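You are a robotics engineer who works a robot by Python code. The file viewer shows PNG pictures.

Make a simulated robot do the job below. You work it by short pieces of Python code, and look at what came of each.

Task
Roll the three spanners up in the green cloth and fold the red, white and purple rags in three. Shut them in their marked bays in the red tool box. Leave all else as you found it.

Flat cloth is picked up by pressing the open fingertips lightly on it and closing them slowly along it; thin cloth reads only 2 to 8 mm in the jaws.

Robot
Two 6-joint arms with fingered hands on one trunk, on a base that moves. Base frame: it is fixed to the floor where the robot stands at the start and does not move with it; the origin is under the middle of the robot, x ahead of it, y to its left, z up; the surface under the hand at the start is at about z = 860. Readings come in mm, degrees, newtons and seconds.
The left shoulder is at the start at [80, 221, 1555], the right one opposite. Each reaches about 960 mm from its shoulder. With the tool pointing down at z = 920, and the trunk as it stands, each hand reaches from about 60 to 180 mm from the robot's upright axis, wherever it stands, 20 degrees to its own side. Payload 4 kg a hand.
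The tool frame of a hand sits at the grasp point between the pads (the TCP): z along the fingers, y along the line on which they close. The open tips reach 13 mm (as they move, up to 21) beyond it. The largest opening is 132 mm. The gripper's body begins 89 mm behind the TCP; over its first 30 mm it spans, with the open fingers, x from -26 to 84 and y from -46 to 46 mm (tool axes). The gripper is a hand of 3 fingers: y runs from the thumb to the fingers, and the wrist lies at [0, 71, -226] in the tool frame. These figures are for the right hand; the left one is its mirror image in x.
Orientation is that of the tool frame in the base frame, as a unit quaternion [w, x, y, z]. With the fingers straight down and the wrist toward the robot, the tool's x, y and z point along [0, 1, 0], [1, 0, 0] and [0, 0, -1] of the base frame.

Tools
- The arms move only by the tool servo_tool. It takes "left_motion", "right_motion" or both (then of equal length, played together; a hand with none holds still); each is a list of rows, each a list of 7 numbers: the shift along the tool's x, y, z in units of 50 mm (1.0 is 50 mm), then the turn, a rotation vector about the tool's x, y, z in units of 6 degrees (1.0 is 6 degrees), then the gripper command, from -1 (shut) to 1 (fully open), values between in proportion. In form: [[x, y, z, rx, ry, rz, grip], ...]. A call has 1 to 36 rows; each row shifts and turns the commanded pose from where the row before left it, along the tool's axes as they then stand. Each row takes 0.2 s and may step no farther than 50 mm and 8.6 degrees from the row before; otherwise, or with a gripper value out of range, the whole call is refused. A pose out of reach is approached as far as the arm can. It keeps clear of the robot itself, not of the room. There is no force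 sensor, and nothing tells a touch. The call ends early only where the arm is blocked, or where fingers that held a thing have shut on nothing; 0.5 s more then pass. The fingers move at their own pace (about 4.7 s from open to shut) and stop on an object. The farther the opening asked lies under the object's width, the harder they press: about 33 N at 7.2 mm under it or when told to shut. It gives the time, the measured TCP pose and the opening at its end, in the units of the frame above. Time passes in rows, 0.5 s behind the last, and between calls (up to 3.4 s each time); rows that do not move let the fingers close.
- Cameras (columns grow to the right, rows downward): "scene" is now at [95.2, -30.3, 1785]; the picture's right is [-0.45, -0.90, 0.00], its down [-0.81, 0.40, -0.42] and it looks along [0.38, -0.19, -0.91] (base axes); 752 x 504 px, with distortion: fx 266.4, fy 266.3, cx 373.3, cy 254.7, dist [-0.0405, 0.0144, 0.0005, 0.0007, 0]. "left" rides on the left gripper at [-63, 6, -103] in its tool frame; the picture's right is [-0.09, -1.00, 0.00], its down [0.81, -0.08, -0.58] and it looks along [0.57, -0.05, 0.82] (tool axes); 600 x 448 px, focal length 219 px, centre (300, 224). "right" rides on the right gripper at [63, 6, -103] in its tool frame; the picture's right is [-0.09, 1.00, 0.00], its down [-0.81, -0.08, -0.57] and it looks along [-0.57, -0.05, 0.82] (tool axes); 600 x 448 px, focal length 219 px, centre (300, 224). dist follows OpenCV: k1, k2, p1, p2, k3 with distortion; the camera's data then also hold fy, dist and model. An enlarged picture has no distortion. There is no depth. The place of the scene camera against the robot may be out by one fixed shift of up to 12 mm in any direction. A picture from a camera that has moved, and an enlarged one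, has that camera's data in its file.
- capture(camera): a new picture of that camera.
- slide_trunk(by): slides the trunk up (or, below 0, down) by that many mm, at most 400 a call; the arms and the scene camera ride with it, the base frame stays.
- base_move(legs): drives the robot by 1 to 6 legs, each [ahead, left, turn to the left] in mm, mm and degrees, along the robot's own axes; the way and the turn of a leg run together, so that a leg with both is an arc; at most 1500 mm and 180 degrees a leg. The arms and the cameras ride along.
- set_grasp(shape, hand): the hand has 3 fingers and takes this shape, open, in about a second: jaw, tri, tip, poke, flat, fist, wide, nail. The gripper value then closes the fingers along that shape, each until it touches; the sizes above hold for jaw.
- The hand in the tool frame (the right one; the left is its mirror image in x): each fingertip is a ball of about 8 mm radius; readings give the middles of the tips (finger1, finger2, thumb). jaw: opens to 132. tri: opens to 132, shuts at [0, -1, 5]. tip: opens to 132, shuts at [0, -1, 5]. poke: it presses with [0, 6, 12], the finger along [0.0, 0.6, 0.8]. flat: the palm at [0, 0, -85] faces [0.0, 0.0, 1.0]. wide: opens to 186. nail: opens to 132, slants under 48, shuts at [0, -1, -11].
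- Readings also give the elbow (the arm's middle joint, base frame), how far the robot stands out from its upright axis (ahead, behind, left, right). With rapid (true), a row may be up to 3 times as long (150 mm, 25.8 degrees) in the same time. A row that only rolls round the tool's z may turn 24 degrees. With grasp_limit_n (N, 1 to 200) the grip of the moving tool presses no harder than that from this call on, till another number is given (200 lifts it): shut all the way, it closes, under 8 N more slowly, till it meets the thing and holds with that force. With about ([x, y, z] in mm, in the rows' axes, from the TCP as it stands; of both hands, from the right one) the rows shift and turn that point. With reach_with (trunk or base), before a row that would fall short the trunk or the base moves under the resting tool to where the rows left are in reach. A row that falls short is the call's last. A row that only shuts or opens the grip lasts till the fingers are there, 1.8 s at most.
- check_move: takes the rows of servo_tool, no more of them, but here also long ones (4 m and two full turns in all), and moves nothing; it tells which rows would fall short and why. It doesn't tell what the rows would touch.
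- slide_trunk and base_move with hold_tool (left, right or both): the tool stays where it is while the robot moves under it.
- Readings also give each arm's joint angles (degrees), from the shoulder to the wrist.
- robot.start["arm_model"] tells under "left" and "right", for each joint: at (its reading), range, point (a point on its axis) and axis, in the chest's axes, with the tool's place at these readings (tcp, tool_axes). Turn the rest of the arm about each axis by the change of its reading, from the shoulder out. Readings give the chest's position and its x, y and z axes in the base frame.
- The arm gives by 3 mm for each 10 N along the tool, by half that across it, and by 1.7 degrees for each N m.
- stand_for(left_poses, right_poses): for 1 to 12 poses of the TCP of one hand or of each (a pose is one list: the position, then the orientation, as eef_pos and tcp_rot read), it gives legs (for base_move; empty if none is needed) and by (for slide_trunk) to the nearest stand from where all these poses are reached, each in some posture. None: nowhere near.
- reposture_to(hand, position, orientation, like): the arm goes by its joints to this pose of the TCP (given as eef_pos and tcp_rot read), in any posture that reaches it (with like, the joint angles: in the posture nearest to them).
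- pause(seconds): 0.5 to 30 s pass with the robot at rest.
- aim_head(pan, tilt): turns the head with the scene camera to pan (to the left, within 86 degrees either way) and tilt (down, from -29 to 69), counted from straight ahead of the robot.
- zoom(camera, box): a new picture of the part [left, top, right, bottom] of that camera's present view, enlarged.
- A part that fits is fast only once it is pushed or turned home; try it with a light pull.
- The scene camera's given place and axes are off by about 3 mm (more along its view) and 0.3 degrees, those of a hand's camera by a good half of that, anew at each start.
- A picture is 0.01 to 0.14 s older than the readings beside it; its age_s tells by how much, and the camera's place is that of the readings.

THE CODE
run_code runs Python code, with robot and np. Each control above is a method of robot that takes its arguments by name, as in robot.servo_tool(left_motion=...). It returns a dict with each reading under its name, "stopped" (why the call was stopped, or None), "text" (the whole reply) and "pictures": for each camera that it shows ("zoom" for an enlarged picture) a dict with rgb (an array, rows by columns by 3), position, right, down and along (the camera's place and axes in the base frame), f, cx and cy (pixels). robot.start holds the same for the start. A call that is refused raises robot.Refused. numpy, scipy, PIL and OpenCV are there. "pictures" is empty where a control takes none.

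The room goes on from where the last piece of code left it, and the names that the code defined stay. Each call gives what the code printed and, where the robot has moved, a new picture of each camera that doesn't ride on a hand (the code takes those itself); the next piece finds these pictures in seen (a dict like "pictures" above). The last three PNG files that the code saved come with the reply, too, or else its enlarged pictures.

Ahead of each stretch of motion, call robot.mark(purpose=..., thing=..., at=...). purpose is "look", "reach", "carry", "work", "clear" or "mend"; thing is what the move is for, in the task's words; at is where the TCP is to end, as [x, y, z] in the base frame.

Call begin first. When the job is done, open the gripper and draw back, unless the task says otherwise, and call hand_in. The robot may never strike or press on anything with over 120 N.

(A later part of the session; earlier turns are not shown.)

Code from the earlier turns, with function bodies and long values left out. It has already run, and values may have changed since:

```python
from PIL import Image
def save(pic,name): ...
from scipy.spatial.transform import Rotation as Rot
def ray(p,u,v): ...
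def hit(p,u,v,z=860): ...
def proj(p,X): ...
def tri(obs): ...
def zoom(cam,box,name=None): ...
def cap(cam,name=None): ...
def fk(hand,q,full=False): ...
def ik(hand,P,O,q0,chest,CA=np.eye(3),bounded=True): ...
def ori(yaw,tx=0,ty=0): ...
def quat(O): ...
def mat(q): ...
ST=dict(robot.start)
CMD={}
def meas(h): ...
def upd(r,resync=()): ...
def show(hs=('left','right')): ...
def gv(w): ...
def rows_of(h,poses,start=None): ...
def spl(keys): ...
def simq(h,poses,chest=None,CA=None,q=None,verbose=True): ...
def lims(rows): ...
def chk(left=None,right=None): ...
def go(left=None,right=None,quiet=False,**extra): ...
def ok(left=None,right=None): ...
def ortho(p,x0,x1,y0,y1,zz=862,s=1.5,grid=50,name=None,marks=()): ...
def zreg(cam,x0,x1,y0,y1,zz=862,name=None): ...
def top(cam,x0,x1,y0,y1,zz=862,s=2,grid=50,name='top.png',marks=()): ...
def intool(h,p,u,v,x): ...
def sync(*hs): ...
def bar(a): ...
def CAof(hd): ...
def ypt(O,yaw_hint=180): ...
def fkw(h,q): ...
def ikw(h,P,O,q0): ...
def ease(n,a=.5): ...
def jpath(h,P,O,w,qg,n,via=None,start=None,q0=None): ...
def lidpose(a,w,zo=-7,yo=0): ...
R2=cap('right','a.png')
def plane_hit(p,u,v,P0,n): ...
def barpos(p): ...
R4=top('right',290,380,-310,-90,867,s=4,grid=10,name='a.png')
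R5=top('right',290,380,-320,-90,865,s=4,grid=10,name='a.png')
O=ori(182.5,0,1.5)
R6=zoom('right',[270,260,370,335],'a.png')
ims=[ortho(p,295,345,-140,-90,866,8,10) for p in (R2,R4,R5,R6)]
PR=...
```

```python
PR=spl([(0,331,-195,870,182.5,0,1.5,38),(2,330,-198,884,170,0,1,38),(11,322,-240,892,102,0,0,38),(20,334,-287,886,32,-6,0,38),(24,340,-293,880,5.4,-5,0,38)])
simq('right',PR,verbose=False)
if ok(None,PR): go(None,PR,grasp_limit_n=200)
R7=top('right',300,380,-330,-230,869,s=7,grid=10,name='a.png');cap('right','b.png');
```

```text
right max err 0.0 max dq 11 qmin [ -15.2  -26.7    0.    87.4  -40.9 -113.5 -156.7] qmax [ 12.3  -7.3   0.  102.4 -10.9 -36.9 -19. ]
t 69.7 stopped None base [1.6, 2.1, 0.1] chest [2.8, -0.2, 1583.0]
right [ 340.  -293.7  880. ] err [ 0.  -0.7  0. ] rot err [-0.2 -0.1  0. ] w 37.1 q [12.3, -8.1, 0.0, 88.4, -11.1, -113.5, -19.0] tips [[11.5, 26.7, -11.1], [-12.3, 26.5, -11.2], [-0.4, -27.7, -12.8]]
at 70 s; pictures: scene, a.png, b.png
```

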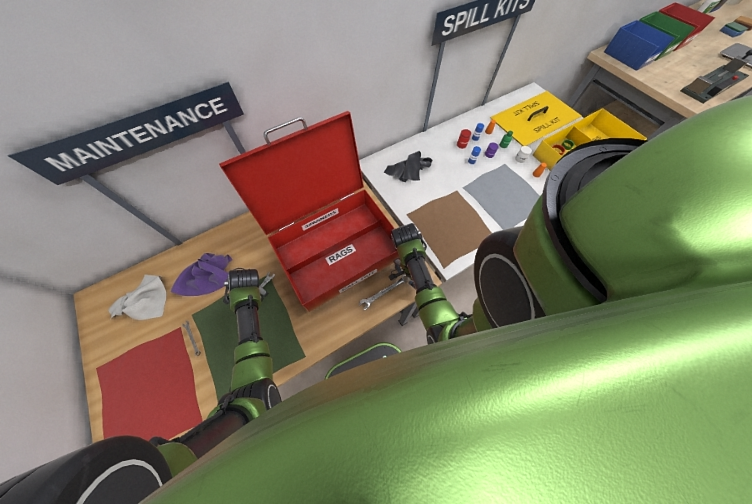

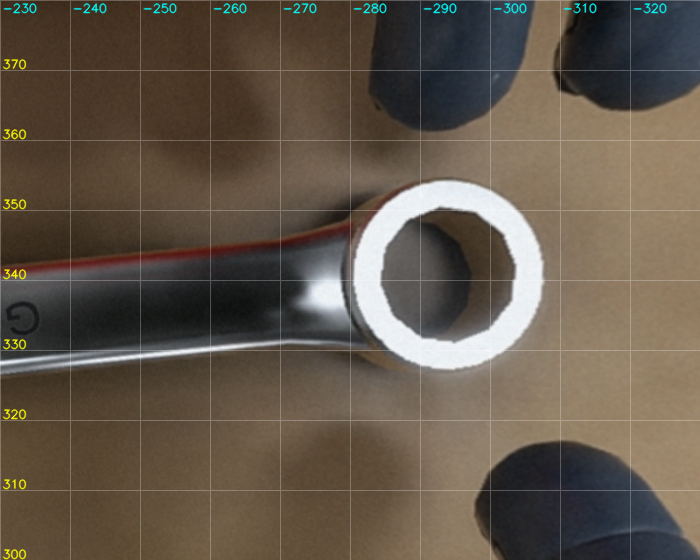

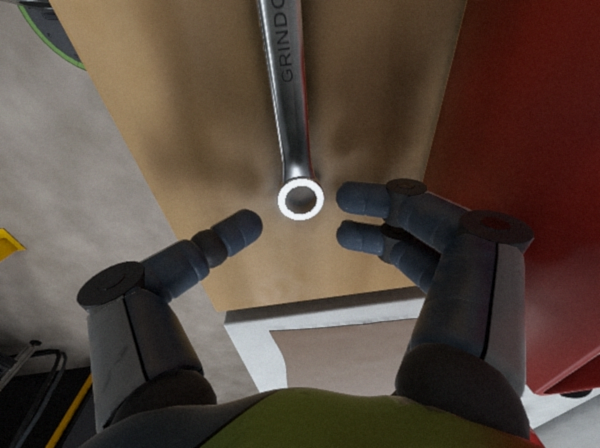

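```python
O=ori(5.4)
go(None,[([340.5,-292.8,868],ori(5.4,-2),38),([340.8,-292.5,860],O,38),([340.8,-292.5,857.5],O,38),([340.8,-292.5,857.5],O,0),([340.8,-292.5,857.5],O,0)],grasp_limit_n=30)
zoom('right',[200,110,400,290],'a.png')
if ST['right_grip_width']>15:
    robot.mark(purpose='carry',thing='spanner 17',at=[500,208,866])
    go(None,[([340.8,-292.5,861],O,0),([340.8,-292.5,866],O,0),([340,-292.5,873],ori(5.4,-1),0)])
    cap('right','b.png');zoom('scene',[345,260,425,320],'c.png')
```

```text
t 72.1 stopped None base [1.6, 2.1, 0.1] chest [2.9, -0.2, 1583.0]
right [ 340.9 -292.9  858. ] err [ 0.1 -0.4  0.5] rot err [-0.2 -0.  -0.1] w 20.0 q [11.1, -3.7, 0.0, 79.3, -11.6, -113.8, -17.3] tips [[12.1, 18.2, -11.6], [-12.2, 16.9, -10.5], [0.1, -14.9, -15.9]]
t 73.3 stopped None base [1.6, 2.1, 0.1] chest [2.7, -0.3, 1583.0]
right [ 340.2 -293.6  871.1] err [ 0.2 -1.1 -1.9] rot err [-0.3 -0.2 -0.1] w 18.8 q [11.4, -5.3, 0.0, 83.5, -11.7, -115.1, -18.0] tips [[11.9, 18.6, -9.4], [-12.2, 16.9, -10.5], [0.3, -16.5, -15.2]]
at 73 s; pictures: scene, a.png, b.png, c.png
```

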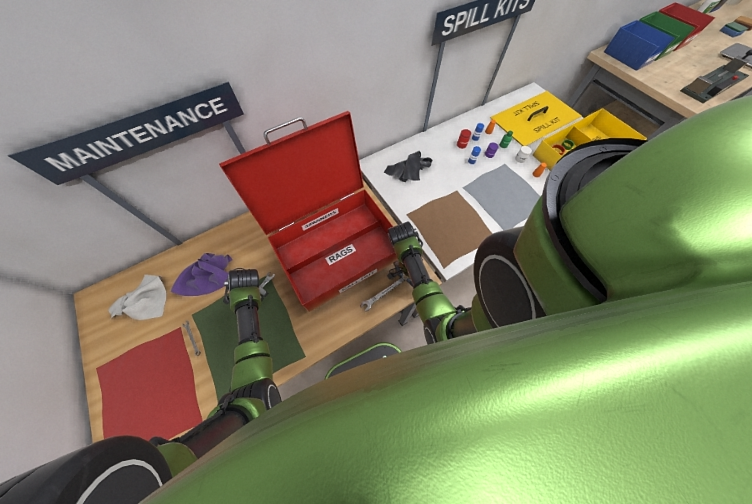

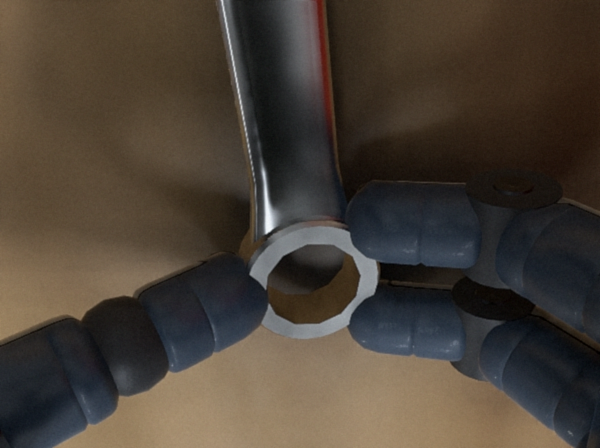

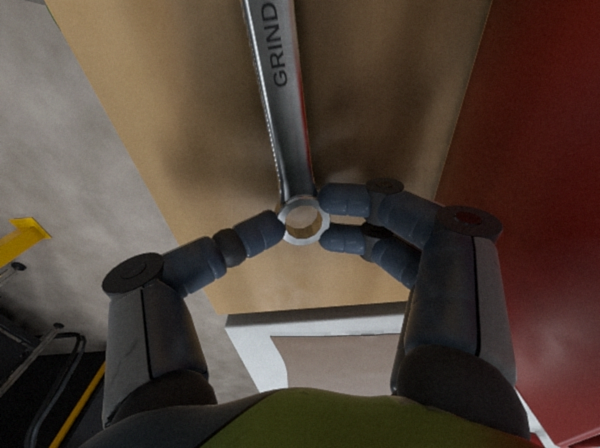

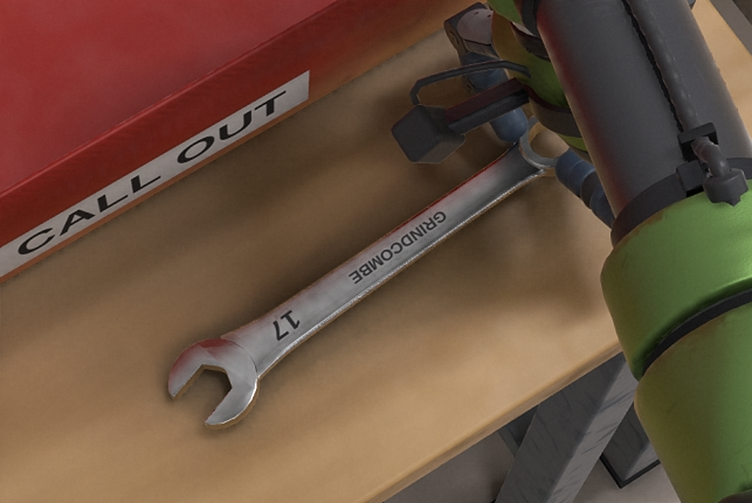

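```python
PR=spl([(0,340,-292.5,873,5.4,-1,0,0),(3,335,-290,880,5.4,-6,5,0),(7,312,-285,886,5.4,-9,8,0)])
simq('right',PR,verbose=False)
if ok(None,PR): go(None,PR)
R8=cap('right','b.png');S8=zoom('scene',[345,260,425,320],'c.png')
```

```text
right max err 2.5 max dq 2 qmin [  13.   -12.6    0.    84.9  -10.4 -114.   -28. ] qmax [  19.    -6.     0.    93.4   -6.8 -112.1  -20.4]
t 75.3 stopped None base [1.6, 2.1, 0.1] chest [2.5, -0.2, 1583.0]
right [ 311.7 -285.   885.9] err [-0.3  0.  -0.1] rot err [-0.1  0.1 -0.2] w 17.7 q [19.1, -13.2, 0.0, 94.2, -6.8, -112.1, -27.9] tips [[12.3, 17.0, -10.2], [-12.3, 15.8, -10.2], [0.2, -15.9, -12.7]]
at 75 s; pictures: scene, b.png, c.png
```

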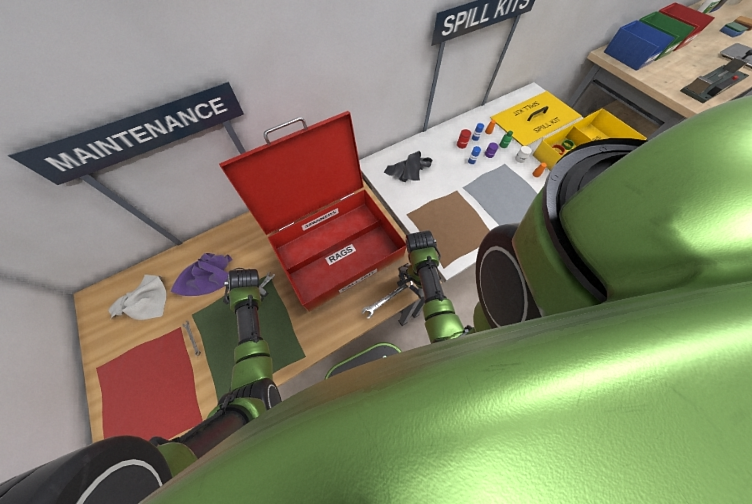

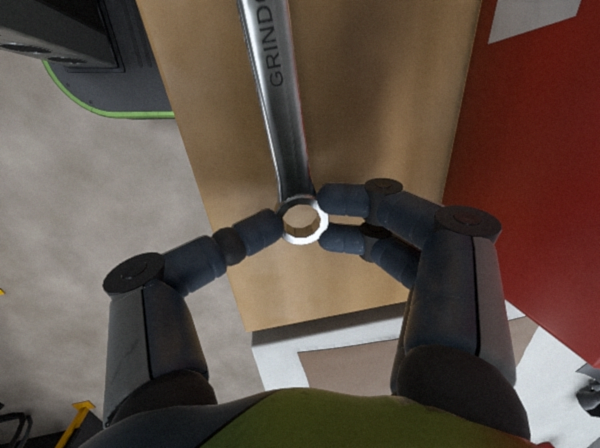

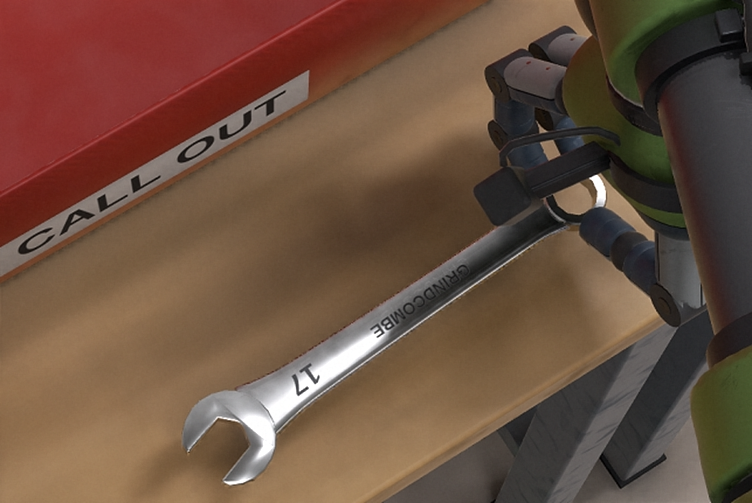

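```python
robot.mark(purpose='carry',thing='spanner 17',at=[312,10,886])
b0=np.array(ST['robot x, y, heading'])
r=robot.base_move(legs=[[0,266,5]],hold_tool='left');upd(r)
def ride(h,b0,b1):
    R=Rot.from_euler('z',b1[2]-b0[2],degrees=True).as_matrix();P,O=CMD[h]
    CMD[h]=(R@(P-[b0[0],b0[1],0])+[b1[0],b1[1],0],R@O)
ride('right',b0,np.array(ST['robot x, y, heading']));show()
cap('right','b.png');cap('left','a.png');
```

```text
t 81.3 stopped None base [-11.2, 268.5, 5.0] chest [-8.4, 266.1, 1583.0]
left [530.7 223.2 885.8] err [ 0.7  1.2 -0.2] rot err [ 0.2 -0.1 -0. ] w 5.0 q [-41.1, 28.1, 0.0, 40.8, -43.6, -57.6, -95.3] tips [[-12.0, 9.7, -11.0], [11.9, 11.3, -9.8], [0.5, -10.8, -12.6]]
right [324.1   9.7 885.8] err [ 1.5  0.7 -0.2] rot err [ 0.1  0.1 -0.1] w 15.9 q [19.3, -13.2, 0.0, 94.2, -6.8, -112.1, -28.1] tips [[12.1, 17.1, -11.3], [-12.2, 13.8, -13.3], [0.2, -15.9, -12.7]]
at 81 s; pictures: scene, b.png, a.png
```

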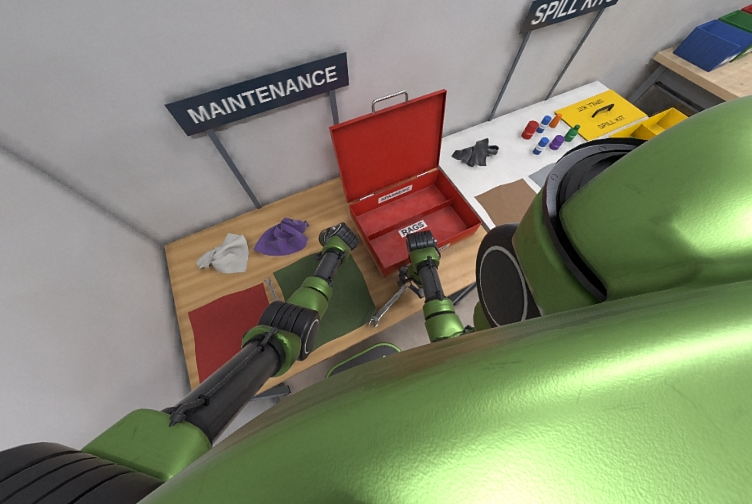

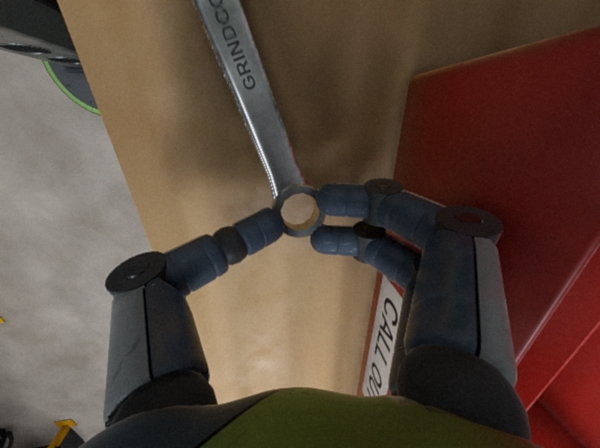

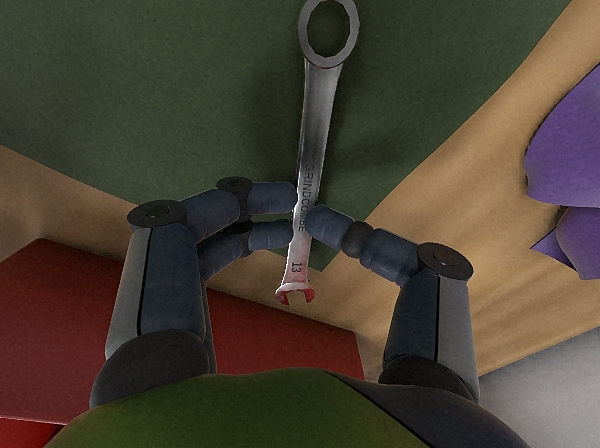

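```python
S9=zoom('scene',[345,265,435,340],'a.png')
R9=zoom('right',[150,0,400,260],'b.png')
ortho(S9,180,400,-30,260,864,3,10,'c.png');
```

```text
at 81 s; pictures: a.png, b.png, c.png
```

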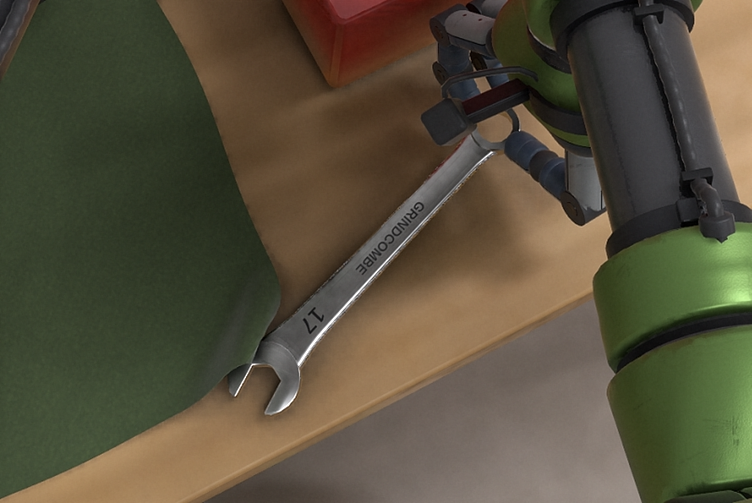

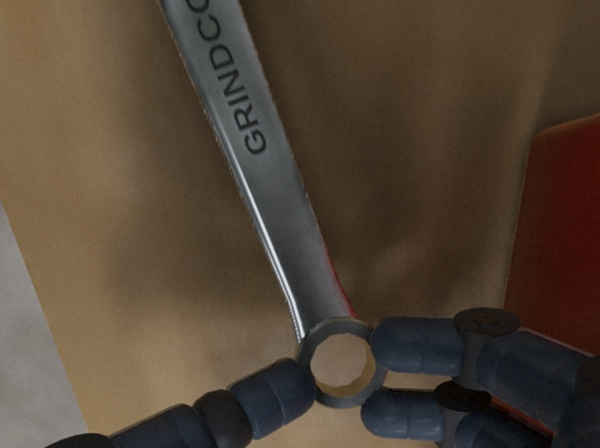

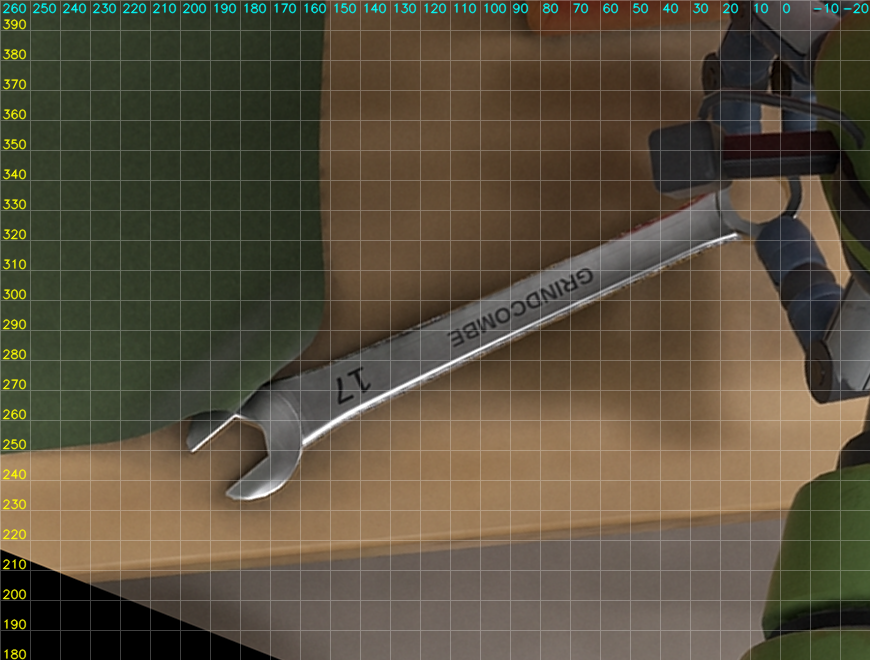

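```python
robot.mark(purpose='carry',thing='spanner 13',at=[502,308,864])
yl=ypt(CMD['left'][1],-152);yr=ypt(CMD['right'][1],10);print(yl,yr)
PL=spl([(0,*CMD['left'][0],*yl,0),(6,505,300,880,-173,0,0,0),(9,502,308,864.5,-175.5,0,0,0)])
Pr=CMD['right'][0]
PR=spl([(0,*Pr,*yr,0),(9,Pr[0]+4,Pr[1]-34,Pr[2]+3,yr[0],yr[1],yr[2],0)])
if ok(PL,PR): go(PL,PR)
cap('left','a.png');S9=zoom('scene',[345,265,435,340],'b.png');R9=cap('right','c.png')
```

```text
[-152.    0.    0.] [10.3 -9.   8. ]
t 83.7 stopped None base [-11.3, 268.5, 5.0] chest [-8.7, 267.0, 1583.0]
left [503.2 310.  864.6] err [1.2 2.  0.1] rot err [ 0.2 -0.1 -0. ] w 5.0 q [-31.6, 11.0, 0.0, 63.0, -30.0, -42.2, -132.3] tips [[-12.0, 9.7, -11.0], [11.9, 11.3, -9.8], [0.5, -10.8, -12.6]]
right [328.6 -24.  889.1] err [2.  1.  0.1] rot err [ 0.2 -0.  -0.1] w 16.1 q [25.4, -11.1, 0.0, 93.0, -10.2, -112.0, -34.8] tips [[12.1, 17.1, -11.3], [-12.0, 13.0, -11.8], [0.2, -15.9, -12.7]]
at 84 s; pictures: scene, a.png, b.png, c.png
```

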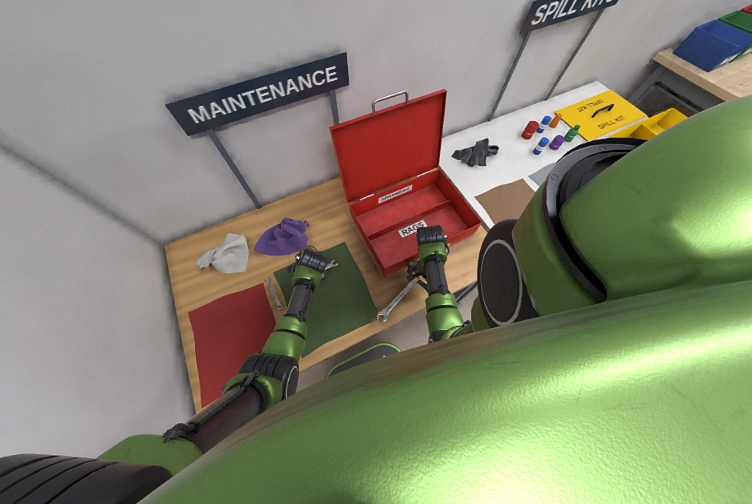

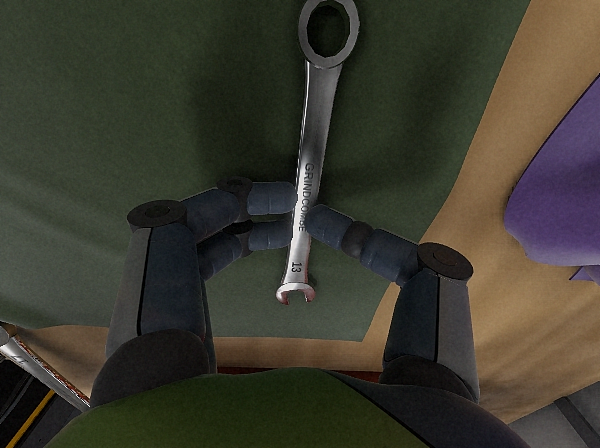

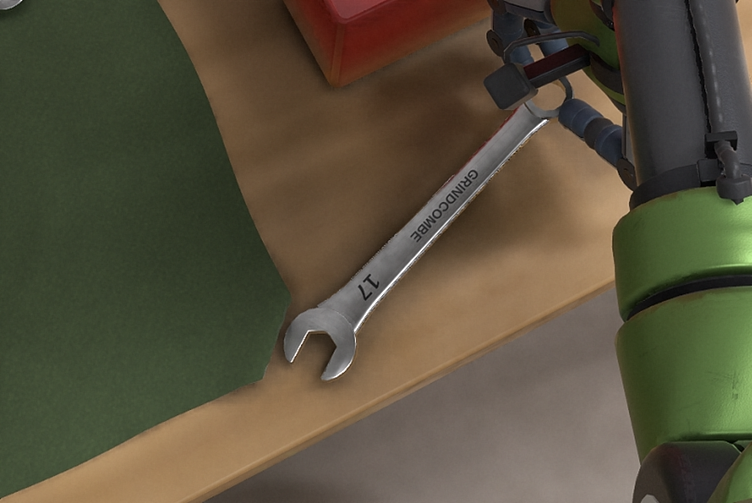

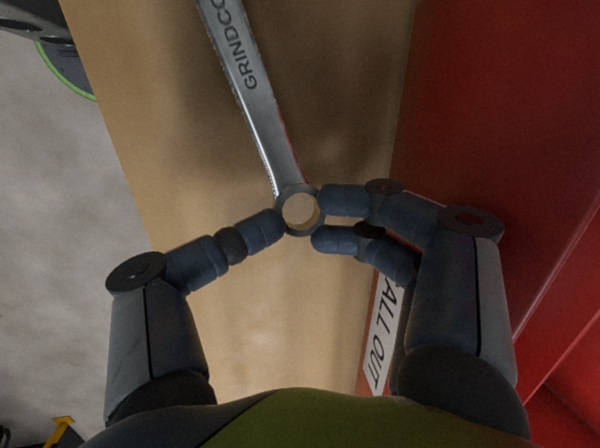

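```python
print('ring',tri([(S9,546,97),(R9,298,210)]))
print('G',tri([(S9,474,173),(R9,252,84)]))
head=hit(S9,321,342,868);print('head',head, 'tips',hit(S9,290,362,866),hit(S9,328,379,866))
print(meas('right')[0]+meas('right')[1]@[0,0,-6])
ortho(S9,200,400,-50,260,862,3,10,'c.png');
```

```text
ring (array([319.4,  -5.5, 936.8]), [0.8078246131888552, 0.8078246131886888])
G (array([305.4,  33.6, 891. ]), [2.727535931680607, 2.7275359316805825])
head [258.  143.9 868. ] tips [254.6 162.9 866. ] [239.1 147.6 866. ]
[327.8 -25.  895. ]
at 84 s; pictures: c.png
```

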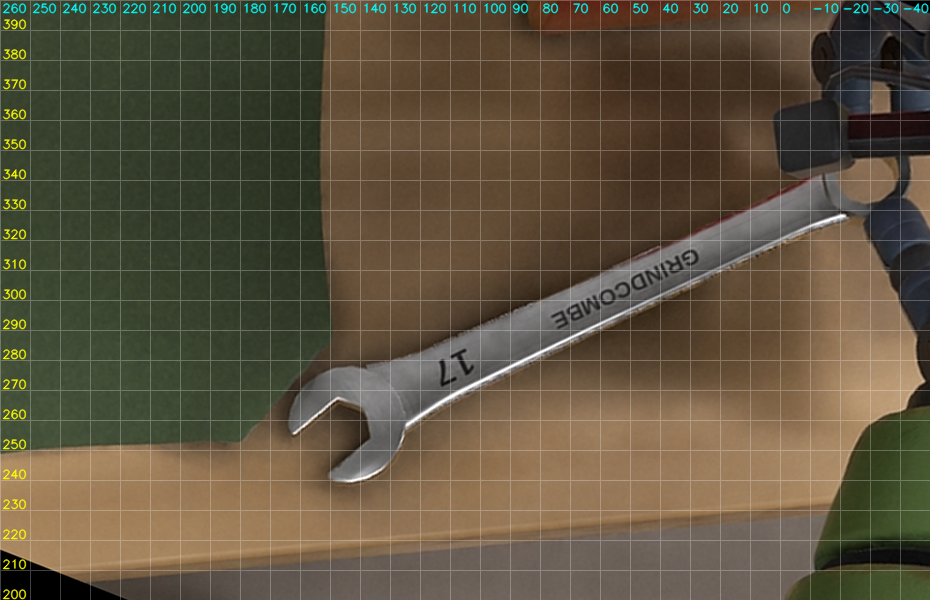

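```python
sync('left','right');P=CMD['left'][0];yl=ypt(CMD['left'][1],-175)
robot.mark(purpose='clear',thing='spanner 13',at=[500,305,895])
PL1=spl([(0,*P,*yl,24),(1,P[0],P[1],P[2]-1,*yl,24),(2,P[0],P[1],P[2]-1,*yl,24),(3,P[0],P[1],P[2]-1,*yl,24),(4,P[0],P[1],P[2],*yl,24),(6,P[0]-3,P[1]-3,893,*yl,34)])
go(PL1,grasp_limit_n=200,quiet=True)
cap('left','a.png')
robot.mark(purpose='mend',thing='spanner 17, taken over by its shank',at=[288,68,865])
PL=spl([(0,*CMD['left'][0],*yl,34),(6,380,215,915,-166,0,4,34),(12,287,73,897,-156,0,9,34)])
simq('left',PL,verbose=False)
if ok(PL): go(PL)
L5=zoom('left',[200,40,400,330],'b.png');R9=zoom('right',[150,0,400,260],'c.png')
```

```text
left max err 0.0 max dq 6 qmin [ -73.9    1.3    0.    65.3  -41.8  -76.2 -131.6] qmax [-34.6  12.9   0.   83.3 -28.8 -50.2 -74.2]
left hand would fall short: row 12 (row 12: the arm would meet the other arm; short by 16.0 mm and 1.0 degrees; the last pose is in reach with the trunk moved by -100.0 mm; with reach_with the robot looks for a place from which the rows are in reach)
left fingertips at the last pose, as now bent (base frame): [[258.0, 75.0, 905.0], [268.0, 53.0, 909.0], [310.0, 85.0, 909.0]]
at 86 s; pictures: scene, a.png, b.png, c.png
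```

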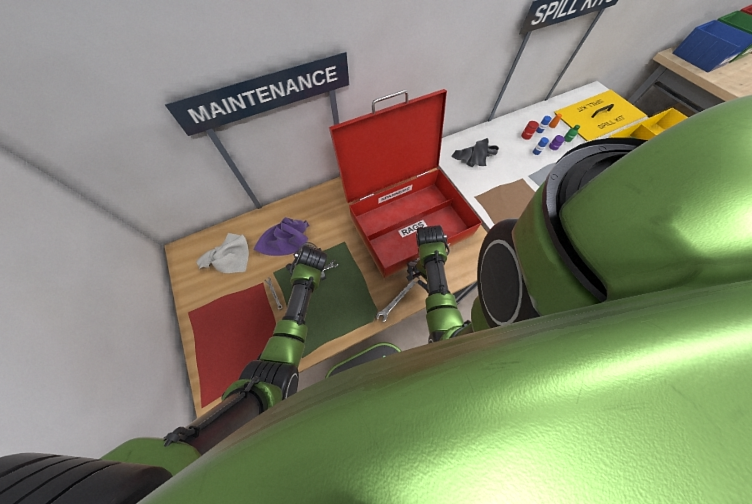

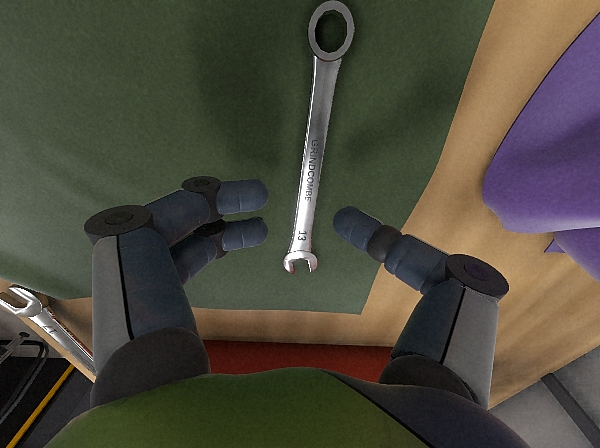

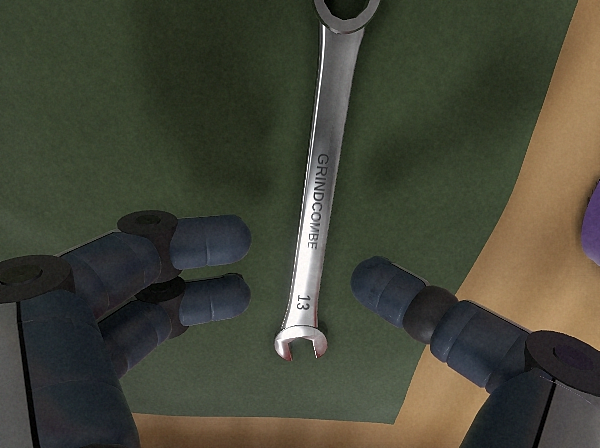

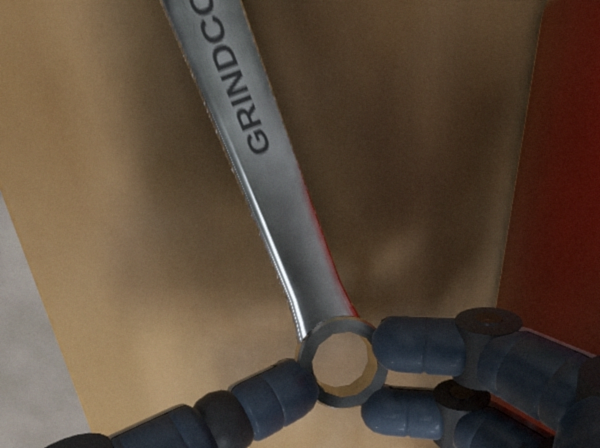

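```python
yr=ypt(CMD['right'][1],10);Pr=CMD['right'][0];ringp=Pr+CMD['right'][1]@[0,0,-7]
for tyl in(9,14,18,22):
  for tyr in(8,14,20):
    Ol=ori(-156,0,tyl);G=np.array([287,71,877.])+Ol[:,2]*11
    PL=spl([(0,*CMD['left'][0],*yl,34),(6,380,215,915,-166,0,5,34),(12,*(G-Ol[:,2]*28),-156,0,tyl,34),(15,*G,-156,0,tyl,34)])
    PR=[]
    for s in np.clip(np.arange(1,16)/8,0,1):
        Or=ori(yr[0],yr[1],yr[2]+(tyr-yr[2])*s);PR.append((ringp-Or@[0,0,-7],Or,0))
    t=robot.check_move(left_motion=rows_of('left',PL),right_motion=rows_of('right',PR))['text']
    print(tyl,tyr,t.split('\n')[0][:130])
```

```text
9 8 left hand would fall short: row 11, 12 (row 11: the arm would meet the other arm; short by 5.0 mm and 0.0 degrees; another posture
9 14 left hand would fall short: row 12 (row 12: the arm would meet the other arm; short by 10.0 mm and 0.0 degrees; another posture of
9 20 left hand would fall short: row 12 (row 12: the arm would meet the other arm; short by 7.0 mm and 0.0 degrees; another posture of 
14 8 every row is in reach
14 14 every row is in reach
14 20 every row is in reach
18 8 every row is in reach
18 14 every row is in reach
18 20 every row is in reach
22 8 every row is in reach
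22 14 every row is in reach
22 20 every row is in reach
at 86 s; pictures: scene
```

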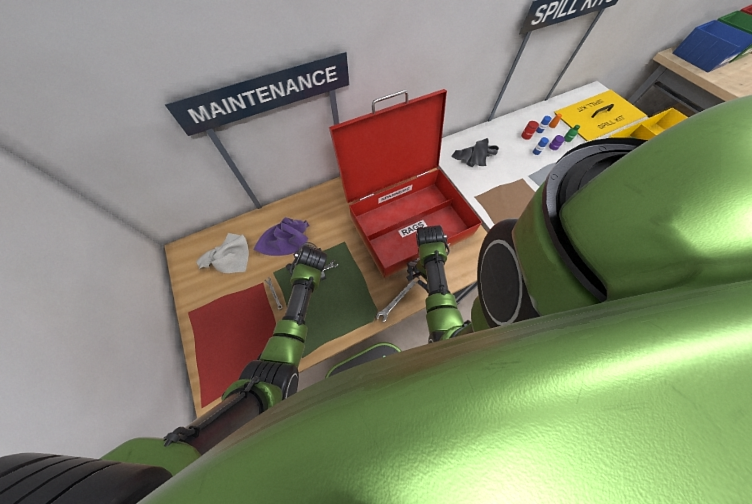

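```python
Ol=ori(-156,0,14);G=np.array([287,71,877.])+Ol[:,2]*11
PL=spl([(0,*CMD['left'][0],*yl,34),(6,380,215,915,-166,0,6,34),(12,*(G-Ol[:,2]*22),-156,0,14,34)])
if ok(PL): go(PL)
L5=zoom('left',[200,0,400,330],'b.png');R9=zoom('right',[150,0,400,260],'c.png')
```

```text
t 89.3 stopped None base [-11.3, 268.5, 5.0] chest [-9.8, 265.8, 1583.0]
left [284.8  73.1 887.1] err [-1.1 -0.3 -0.6] rot err [ 0.2 -0.1 -0.1] w 33.3 q [-74.8, 9.8, 0.0, 67.2, -43.6, -72.2, -69.1] tips [[-12.1, 25.6, -9.7], [11.5, 24.9, -10.0], [-0.1, -25.3, -12.1]]
at 89 s; pictures: scene, b.png, c.png
```

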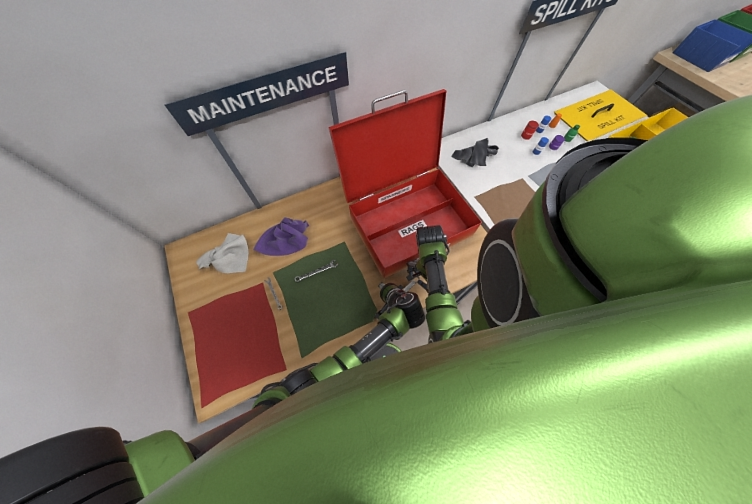

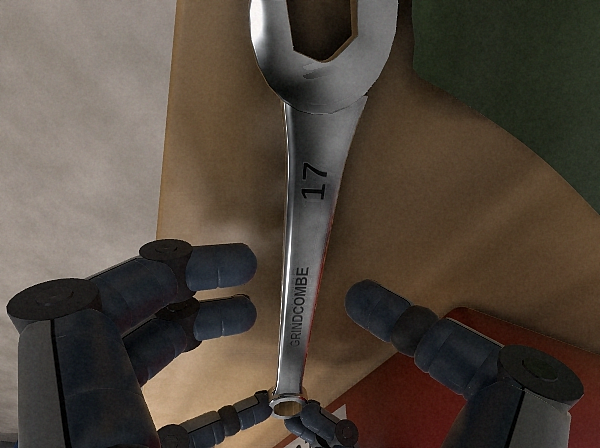

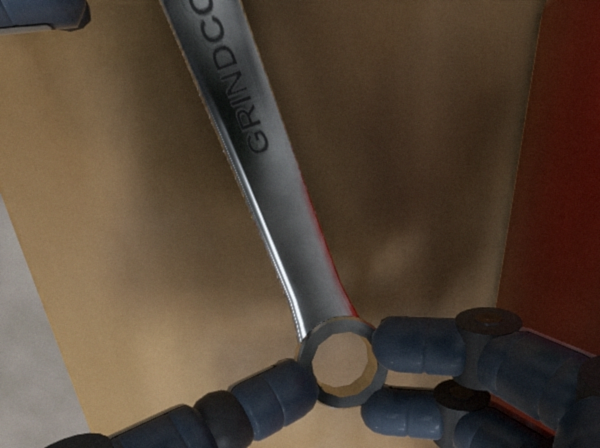

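```python
Gp,e=tri([(L5,295,343),(R9,256,143)]);print('G',Gp,e)
Rp,e=tri([(L5,287,406),(R9,342,362)]);print('ring',Rp,e)
d=(Gp-Rp)/np.linalg.norm(Gp-Rp);print(d*100)
P,O=meas('left')
for n,(u,v) in dict(E=(303,271),s17=(314,181),jaw=(322,60)).items():
    for zz in(866,870,874,878,882): print(n,zz,hit(L5,u,v,zz),end=' | ')
    print()
print('17 text',tri([(L5,314,181),(S9,368,287)]))
```

```text
G [302.9  32.9 885.8] [1.143570364393103, 1.143570364393076]
ring [327.1 -21.8 895.1] [0.966949951367364, 0.9669499513673695]
[-40.   90.4 -15.2]
E 866 [291.5  63.2 866. ] | E 870 [289.7  66.4 870. ] | E 874 [287.9  69.7 874. ] | E 878 [286.2  72.9 878. ] | E 882 [284.4  76.1 882. ] | 
s17 866 [273.  103.9 866. ] | s17 870 [271.9 105.6 870. ] | s17 874 [270.9 107.3 874. ] | s17 878 [269.8 109.  878. ] | s17 882 [268.7 110.7 882. ] | 
jaw 866 [257.  134.8 866. ] | jaw 870 [256.5 135.3 870. ] | jaw 874 [256.  135.8 874. ] | jaw 878 [255.6 136.3 878. ] | jaw 882 [255.1 136.8 882. ] | 
17 text (array([271. , 110.8, 881.5]), [2.183993308377922, 2.183993308377967])
at 89 s; pictures: none, as the robot has not moved
```

```python
sync('left')
Ol=ori(-156,-4,13);C=np.array([287.3,68.5,876.3]);G=C+Ol[:,2]*11.3
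P=CMD['left'][0]
go([(P+(G-P)*.45,ori(-156,-2,13.6),34),(P+(G-P)*.85,Ol,32),(G,Ol,26),(G,Ol,0),(G,Ol,0)],grasp_limit_n=12)
L5=zoom('left',[200,110,400,330],'b.png');R9=zoom('right',[100,0,350,190],'c.png')
```

```text
t 92.1 stopped None base [-11.3, 268.5, 5.0] chest [-9.6, 266.2, 1583.0]
left [288.1  65.4 865.3] err [ 0.5 -0.5 -0. ] rot err [-0.1  0.1  0.3] w 5.6 q [-72.5, 12.9, 0.0, 60.1, -39.9, -67.5, -69.3] tips [[-12.0, 10.2, -11.8], [11.9, 10.5, -12.8], [0.4, -9.1, -14.0]]
at 92 s; pictures: scene, b.png, c.png
```

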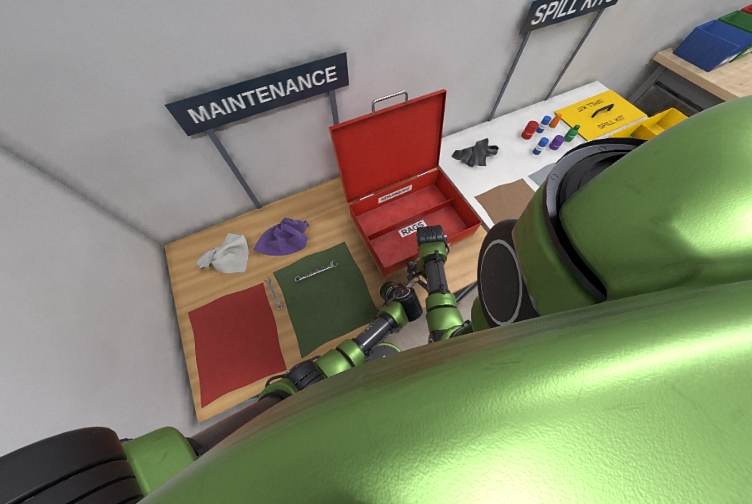

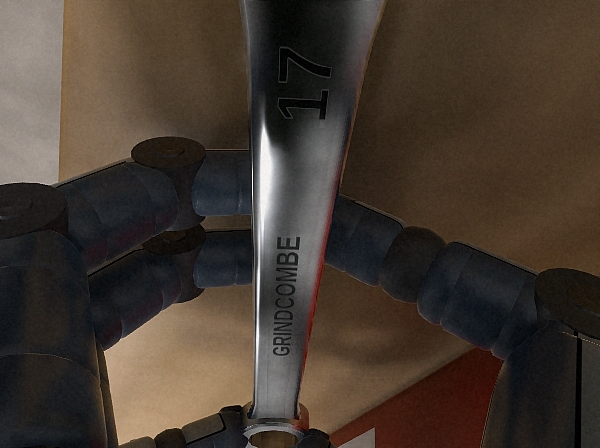

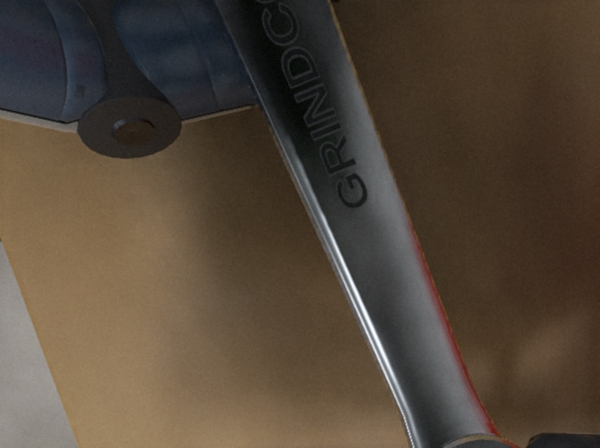

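```python
Pr,Or=CMD['right']
go([(G,Ol,0)]*3,[(Pr,Or,10),(Pr,Or,36),(Pr,Or,36)])
cap('left','b.png');cap('right','c.png');
```

```text
t 95.1 stopped None base [-11.3, 268.5, 5.0] chest [-9.6, 266.3, 1583.0]
left [288.   65.4 865.4] err [ 0.4 -0.5  0.1] rot err [-0.1 -0.1  0.4] w 0.0 q [-72.6, 12.9, 0.0, 60.1, -40.0, -67.5, -69.3] tips [[-12.4, 4.7, -12.4], [11.2, 3.7, -11.4], [-0.3, -3.1, -13.8]]
right [328.2 -23.6 889.4] err [-0.4  0.4  0.3] rot err [0.1 0.1 0. ] w 35.9 q [25.3, -11.1, 0.0, 93.0, -10.1, -112.2, -34.7] tips [[12.4, 26.0, -10.8], [-12.0, 26.5, -10.9], [-0.3, -26.6, -12.1]]
at 95 s; pictures: scene, b.png, c.png
```

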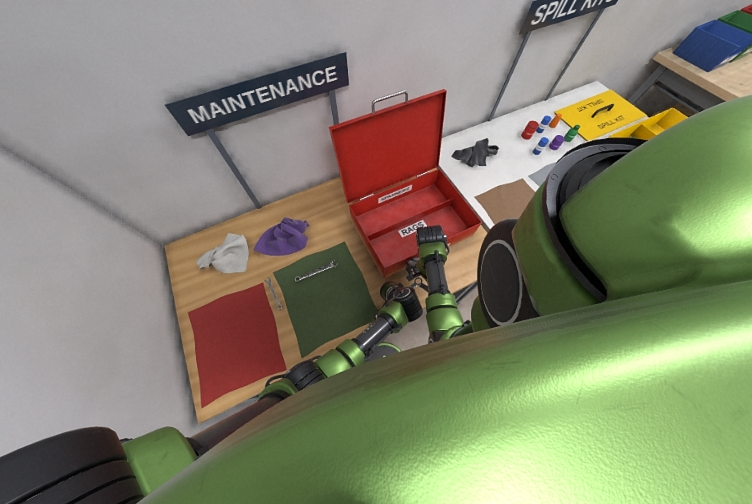

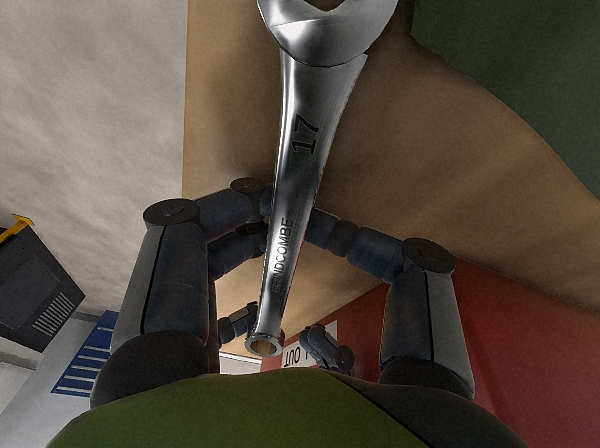

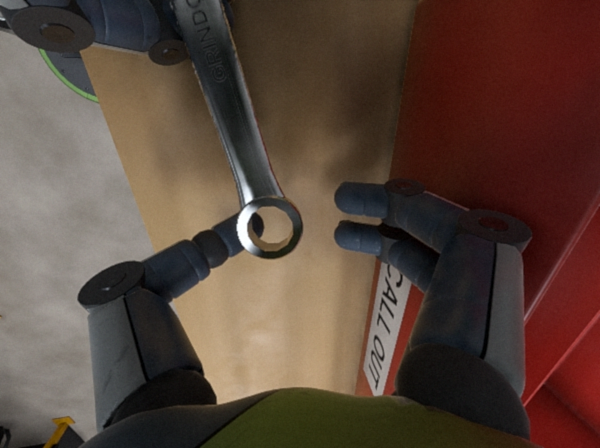

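```python
GC=top('scene',200,640,120,520,863,s=2.2,grid=20,name='a.png')
robot.mark(purpose='carry',thing='spanner 17',at=[484,313,868])
PL=spl([(0,*G,-156,-4,13,0),(2,G[0]-5,G[1]+16,G[2]+8,-156,-4,12,0),(6,290,150,895,-160,-3,4,0),(11,400,270,900,-168,-2,0,0),(16,482,311,888,-172,-2,0,0)])
if ok(PL): go(PL)
L6=cap('left','b.png');
```

```text
t 98.8 stopped None base [-11.3, 268.5, 5.0] chest [-8.3, 267.1, 1583.0]
left [481.7 311.7 887.7] err [-0.3  0.7 -0.3] rot err [-0.4  0.4  0.4] w 0.0 q [-32.2, 7.5, 0.0, 72.1, -27.2, -50.6, -132.2] tips [[-12.4, 4.7, -12.4], [12.1, 4.1, -10.4], [-0.3, -2.8, -12.8]]
at 99 s; pictures: scene, a.png, b.png
```

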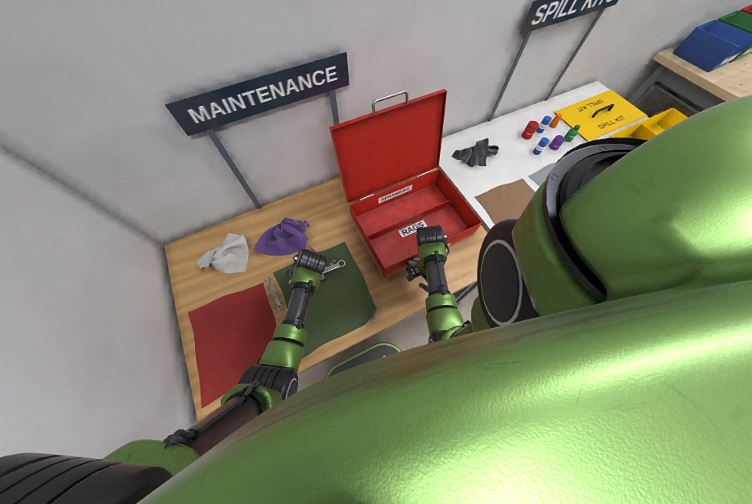

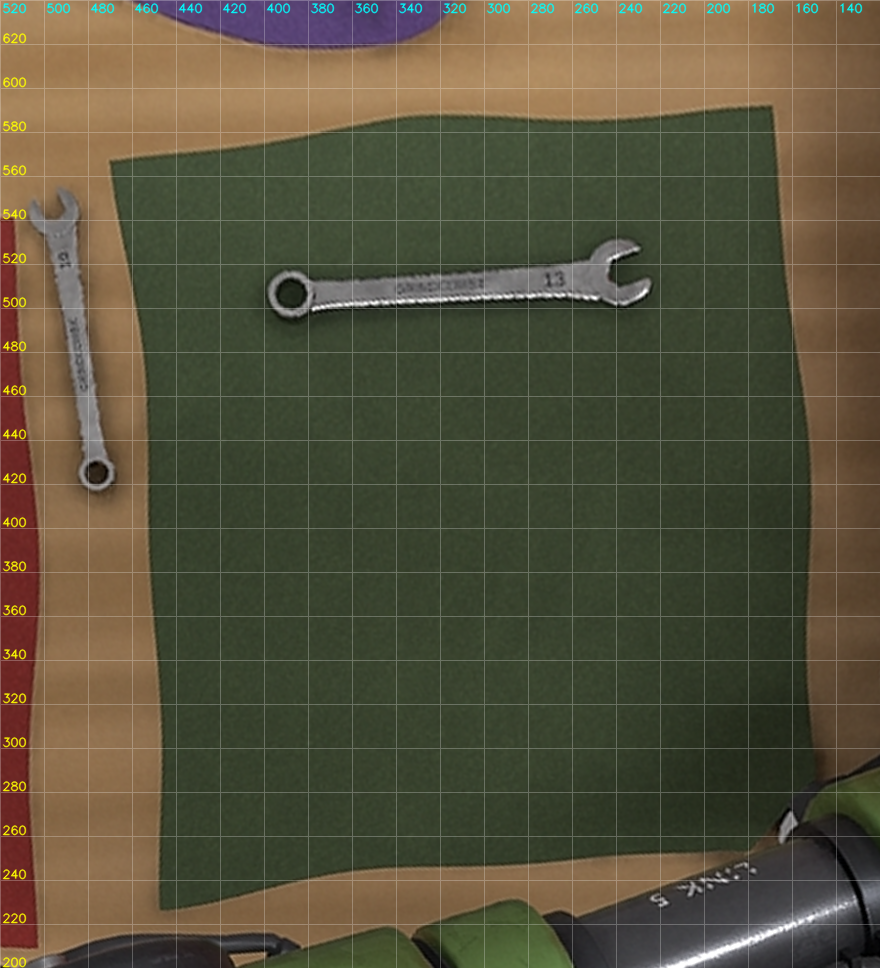

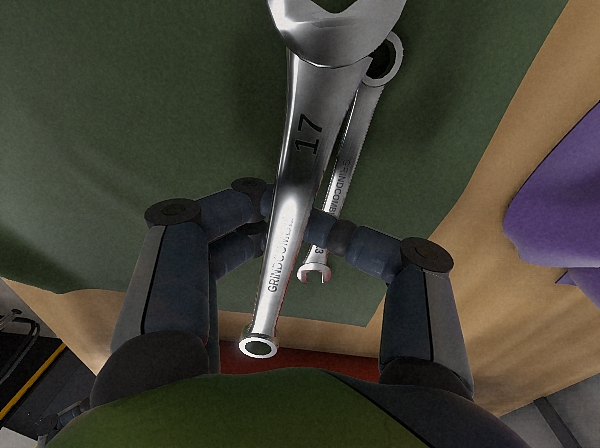

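```python
print('13 ring',hit(L6,381,58,871),'13 jaw',hit(L6,314,272,868))
for zz in(905,910,915): print(zz,'17 ring',hit(L6,258,346,zz),'head',hit(L6,335,20,zz),'neck',hit(L6,327,68,zz),'E',hit(L6,286,222,zz))
```

```text
13 ring [498.8 384.8 871. ] 13 jaw [508.6 245.9 868. ]
905 17 ring [477.9 189.8 905. ] head [474.3 386.5 905. ] neck [475.6 375.3 905. ] E [475.  313.9 905. ]
910 17 ring [477.5 200.6 910. ] head [474.1 385.8 910. ] neck [475.3 375.2 910. ] E [474.8 317.4 910. ]
915 17 ring [477.  211.4 915. ] head [473.9 385.  915. ] neck [475.  375.1 915. ] E [474.6 320.9 915. ]
at 99 s; pictures: none, as the robot has not moved
```

```python
O=ori(-173,0,0)
go([([485,318,878],O,0),([488,322,870.5],O,0),([488,322,869],O,6),([488,322,869],O,12),([488,322,869],O,18),([488,322,869],O,26),([488,322,869],O,26)],quiet=True,grasp_limit_n=200)
cap('left','a.png')
robot.mark(purpose='clear',thing='spanner 17',at=[486,328,905])
go([([488,322,880],O,26),([486,328,905],O,24)])
cap('left','b.png');
```

```text
t 102.8 stopped None base [-11.3, 268.5, 5.0] chest [-8.7, 267.2, 1583.0]
left [485.6 329.3 903.5] err [-0.4  1.3 -1.5] rot err [-0.4  0.1  0.5] w 23.2 q [-30.3, 4.8, 0.0, 77.6, -26.5, -50.2, -135.8] tips [[-13.1, 20.3, -9.7], [11.0, 20.1, -11.0], [0.2, -21.0, -11.6]]
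at 103 s; pictures: scene, a.png, b.png
```

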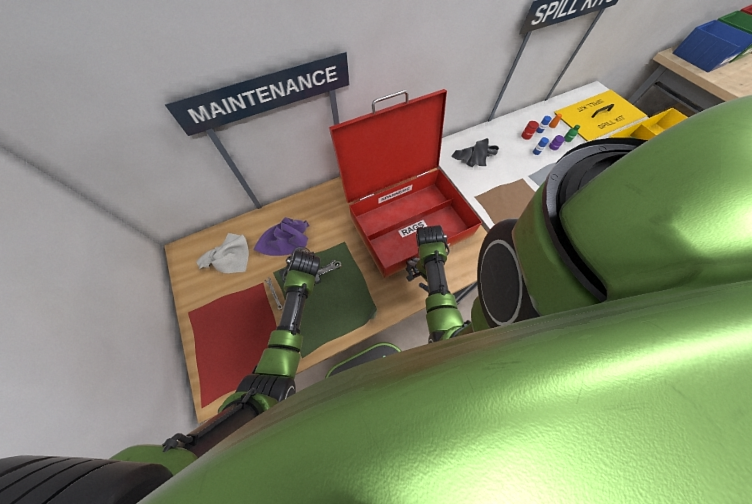

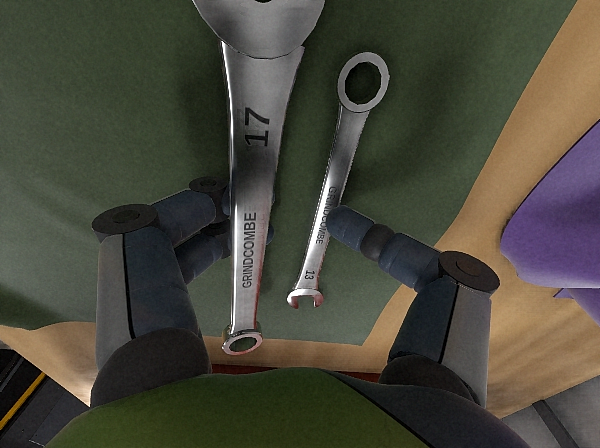

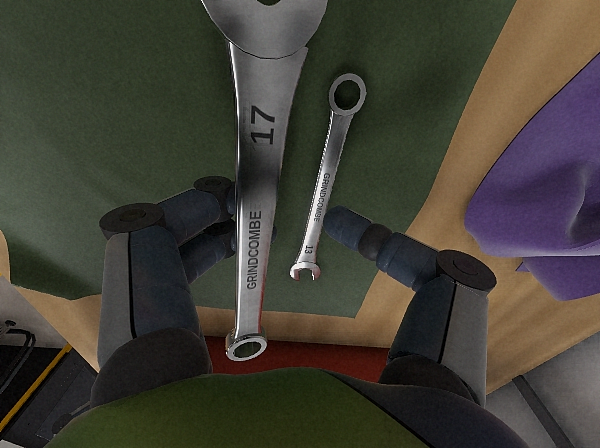

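```python
robot.mark(purpose='mend',thing='spanner 17',at=[484,323,872])
ft=np.array([0,20.2,-10.5]);F0=CMD['left'][0]+CMD['left'][1]@ft;print(F0)
def at_pt(F,yaw,tx,ty,w,pt): O=ori(yaw,tx,ty);return (np.array(F,float)-O@pt,O,w)
PL=[at_pt([467,323,900],-173,1,0,24,ft),at_pt([469,321,884],-172,4,0,24,ft),at_pt([470,320,875],-171,10,0,24,ft),at_pt([470,320,873],-171,17,0,24,ft),at_pt([470,320,873],-171,24,0,24,ft),at_pt([470,320,873],-171,30,0,24,ft)]
if ok(PL): go(PL)
cap('left','b.png');
```

```text
[466.  325.5 915.5]
t 104.7 stopped None base [-11.3, 268.5, 5.0] chest [-10.1, 267.4, 1583.1]
left [492.  324.2 873.9] err [-0.5  0.6 -0.1] rot err [-0.3  0.3 -0.1] w 24.8 q [-40.9, -0.1, 0.0, 66.3, -85.8, -41.5, -76.3] tips [[-11.9, 20.1, -11.2], [11.0, 20.1, -11.0], [0.2, -21.0, -11.6]]
at 105 s; pictures: scene, b.png
```

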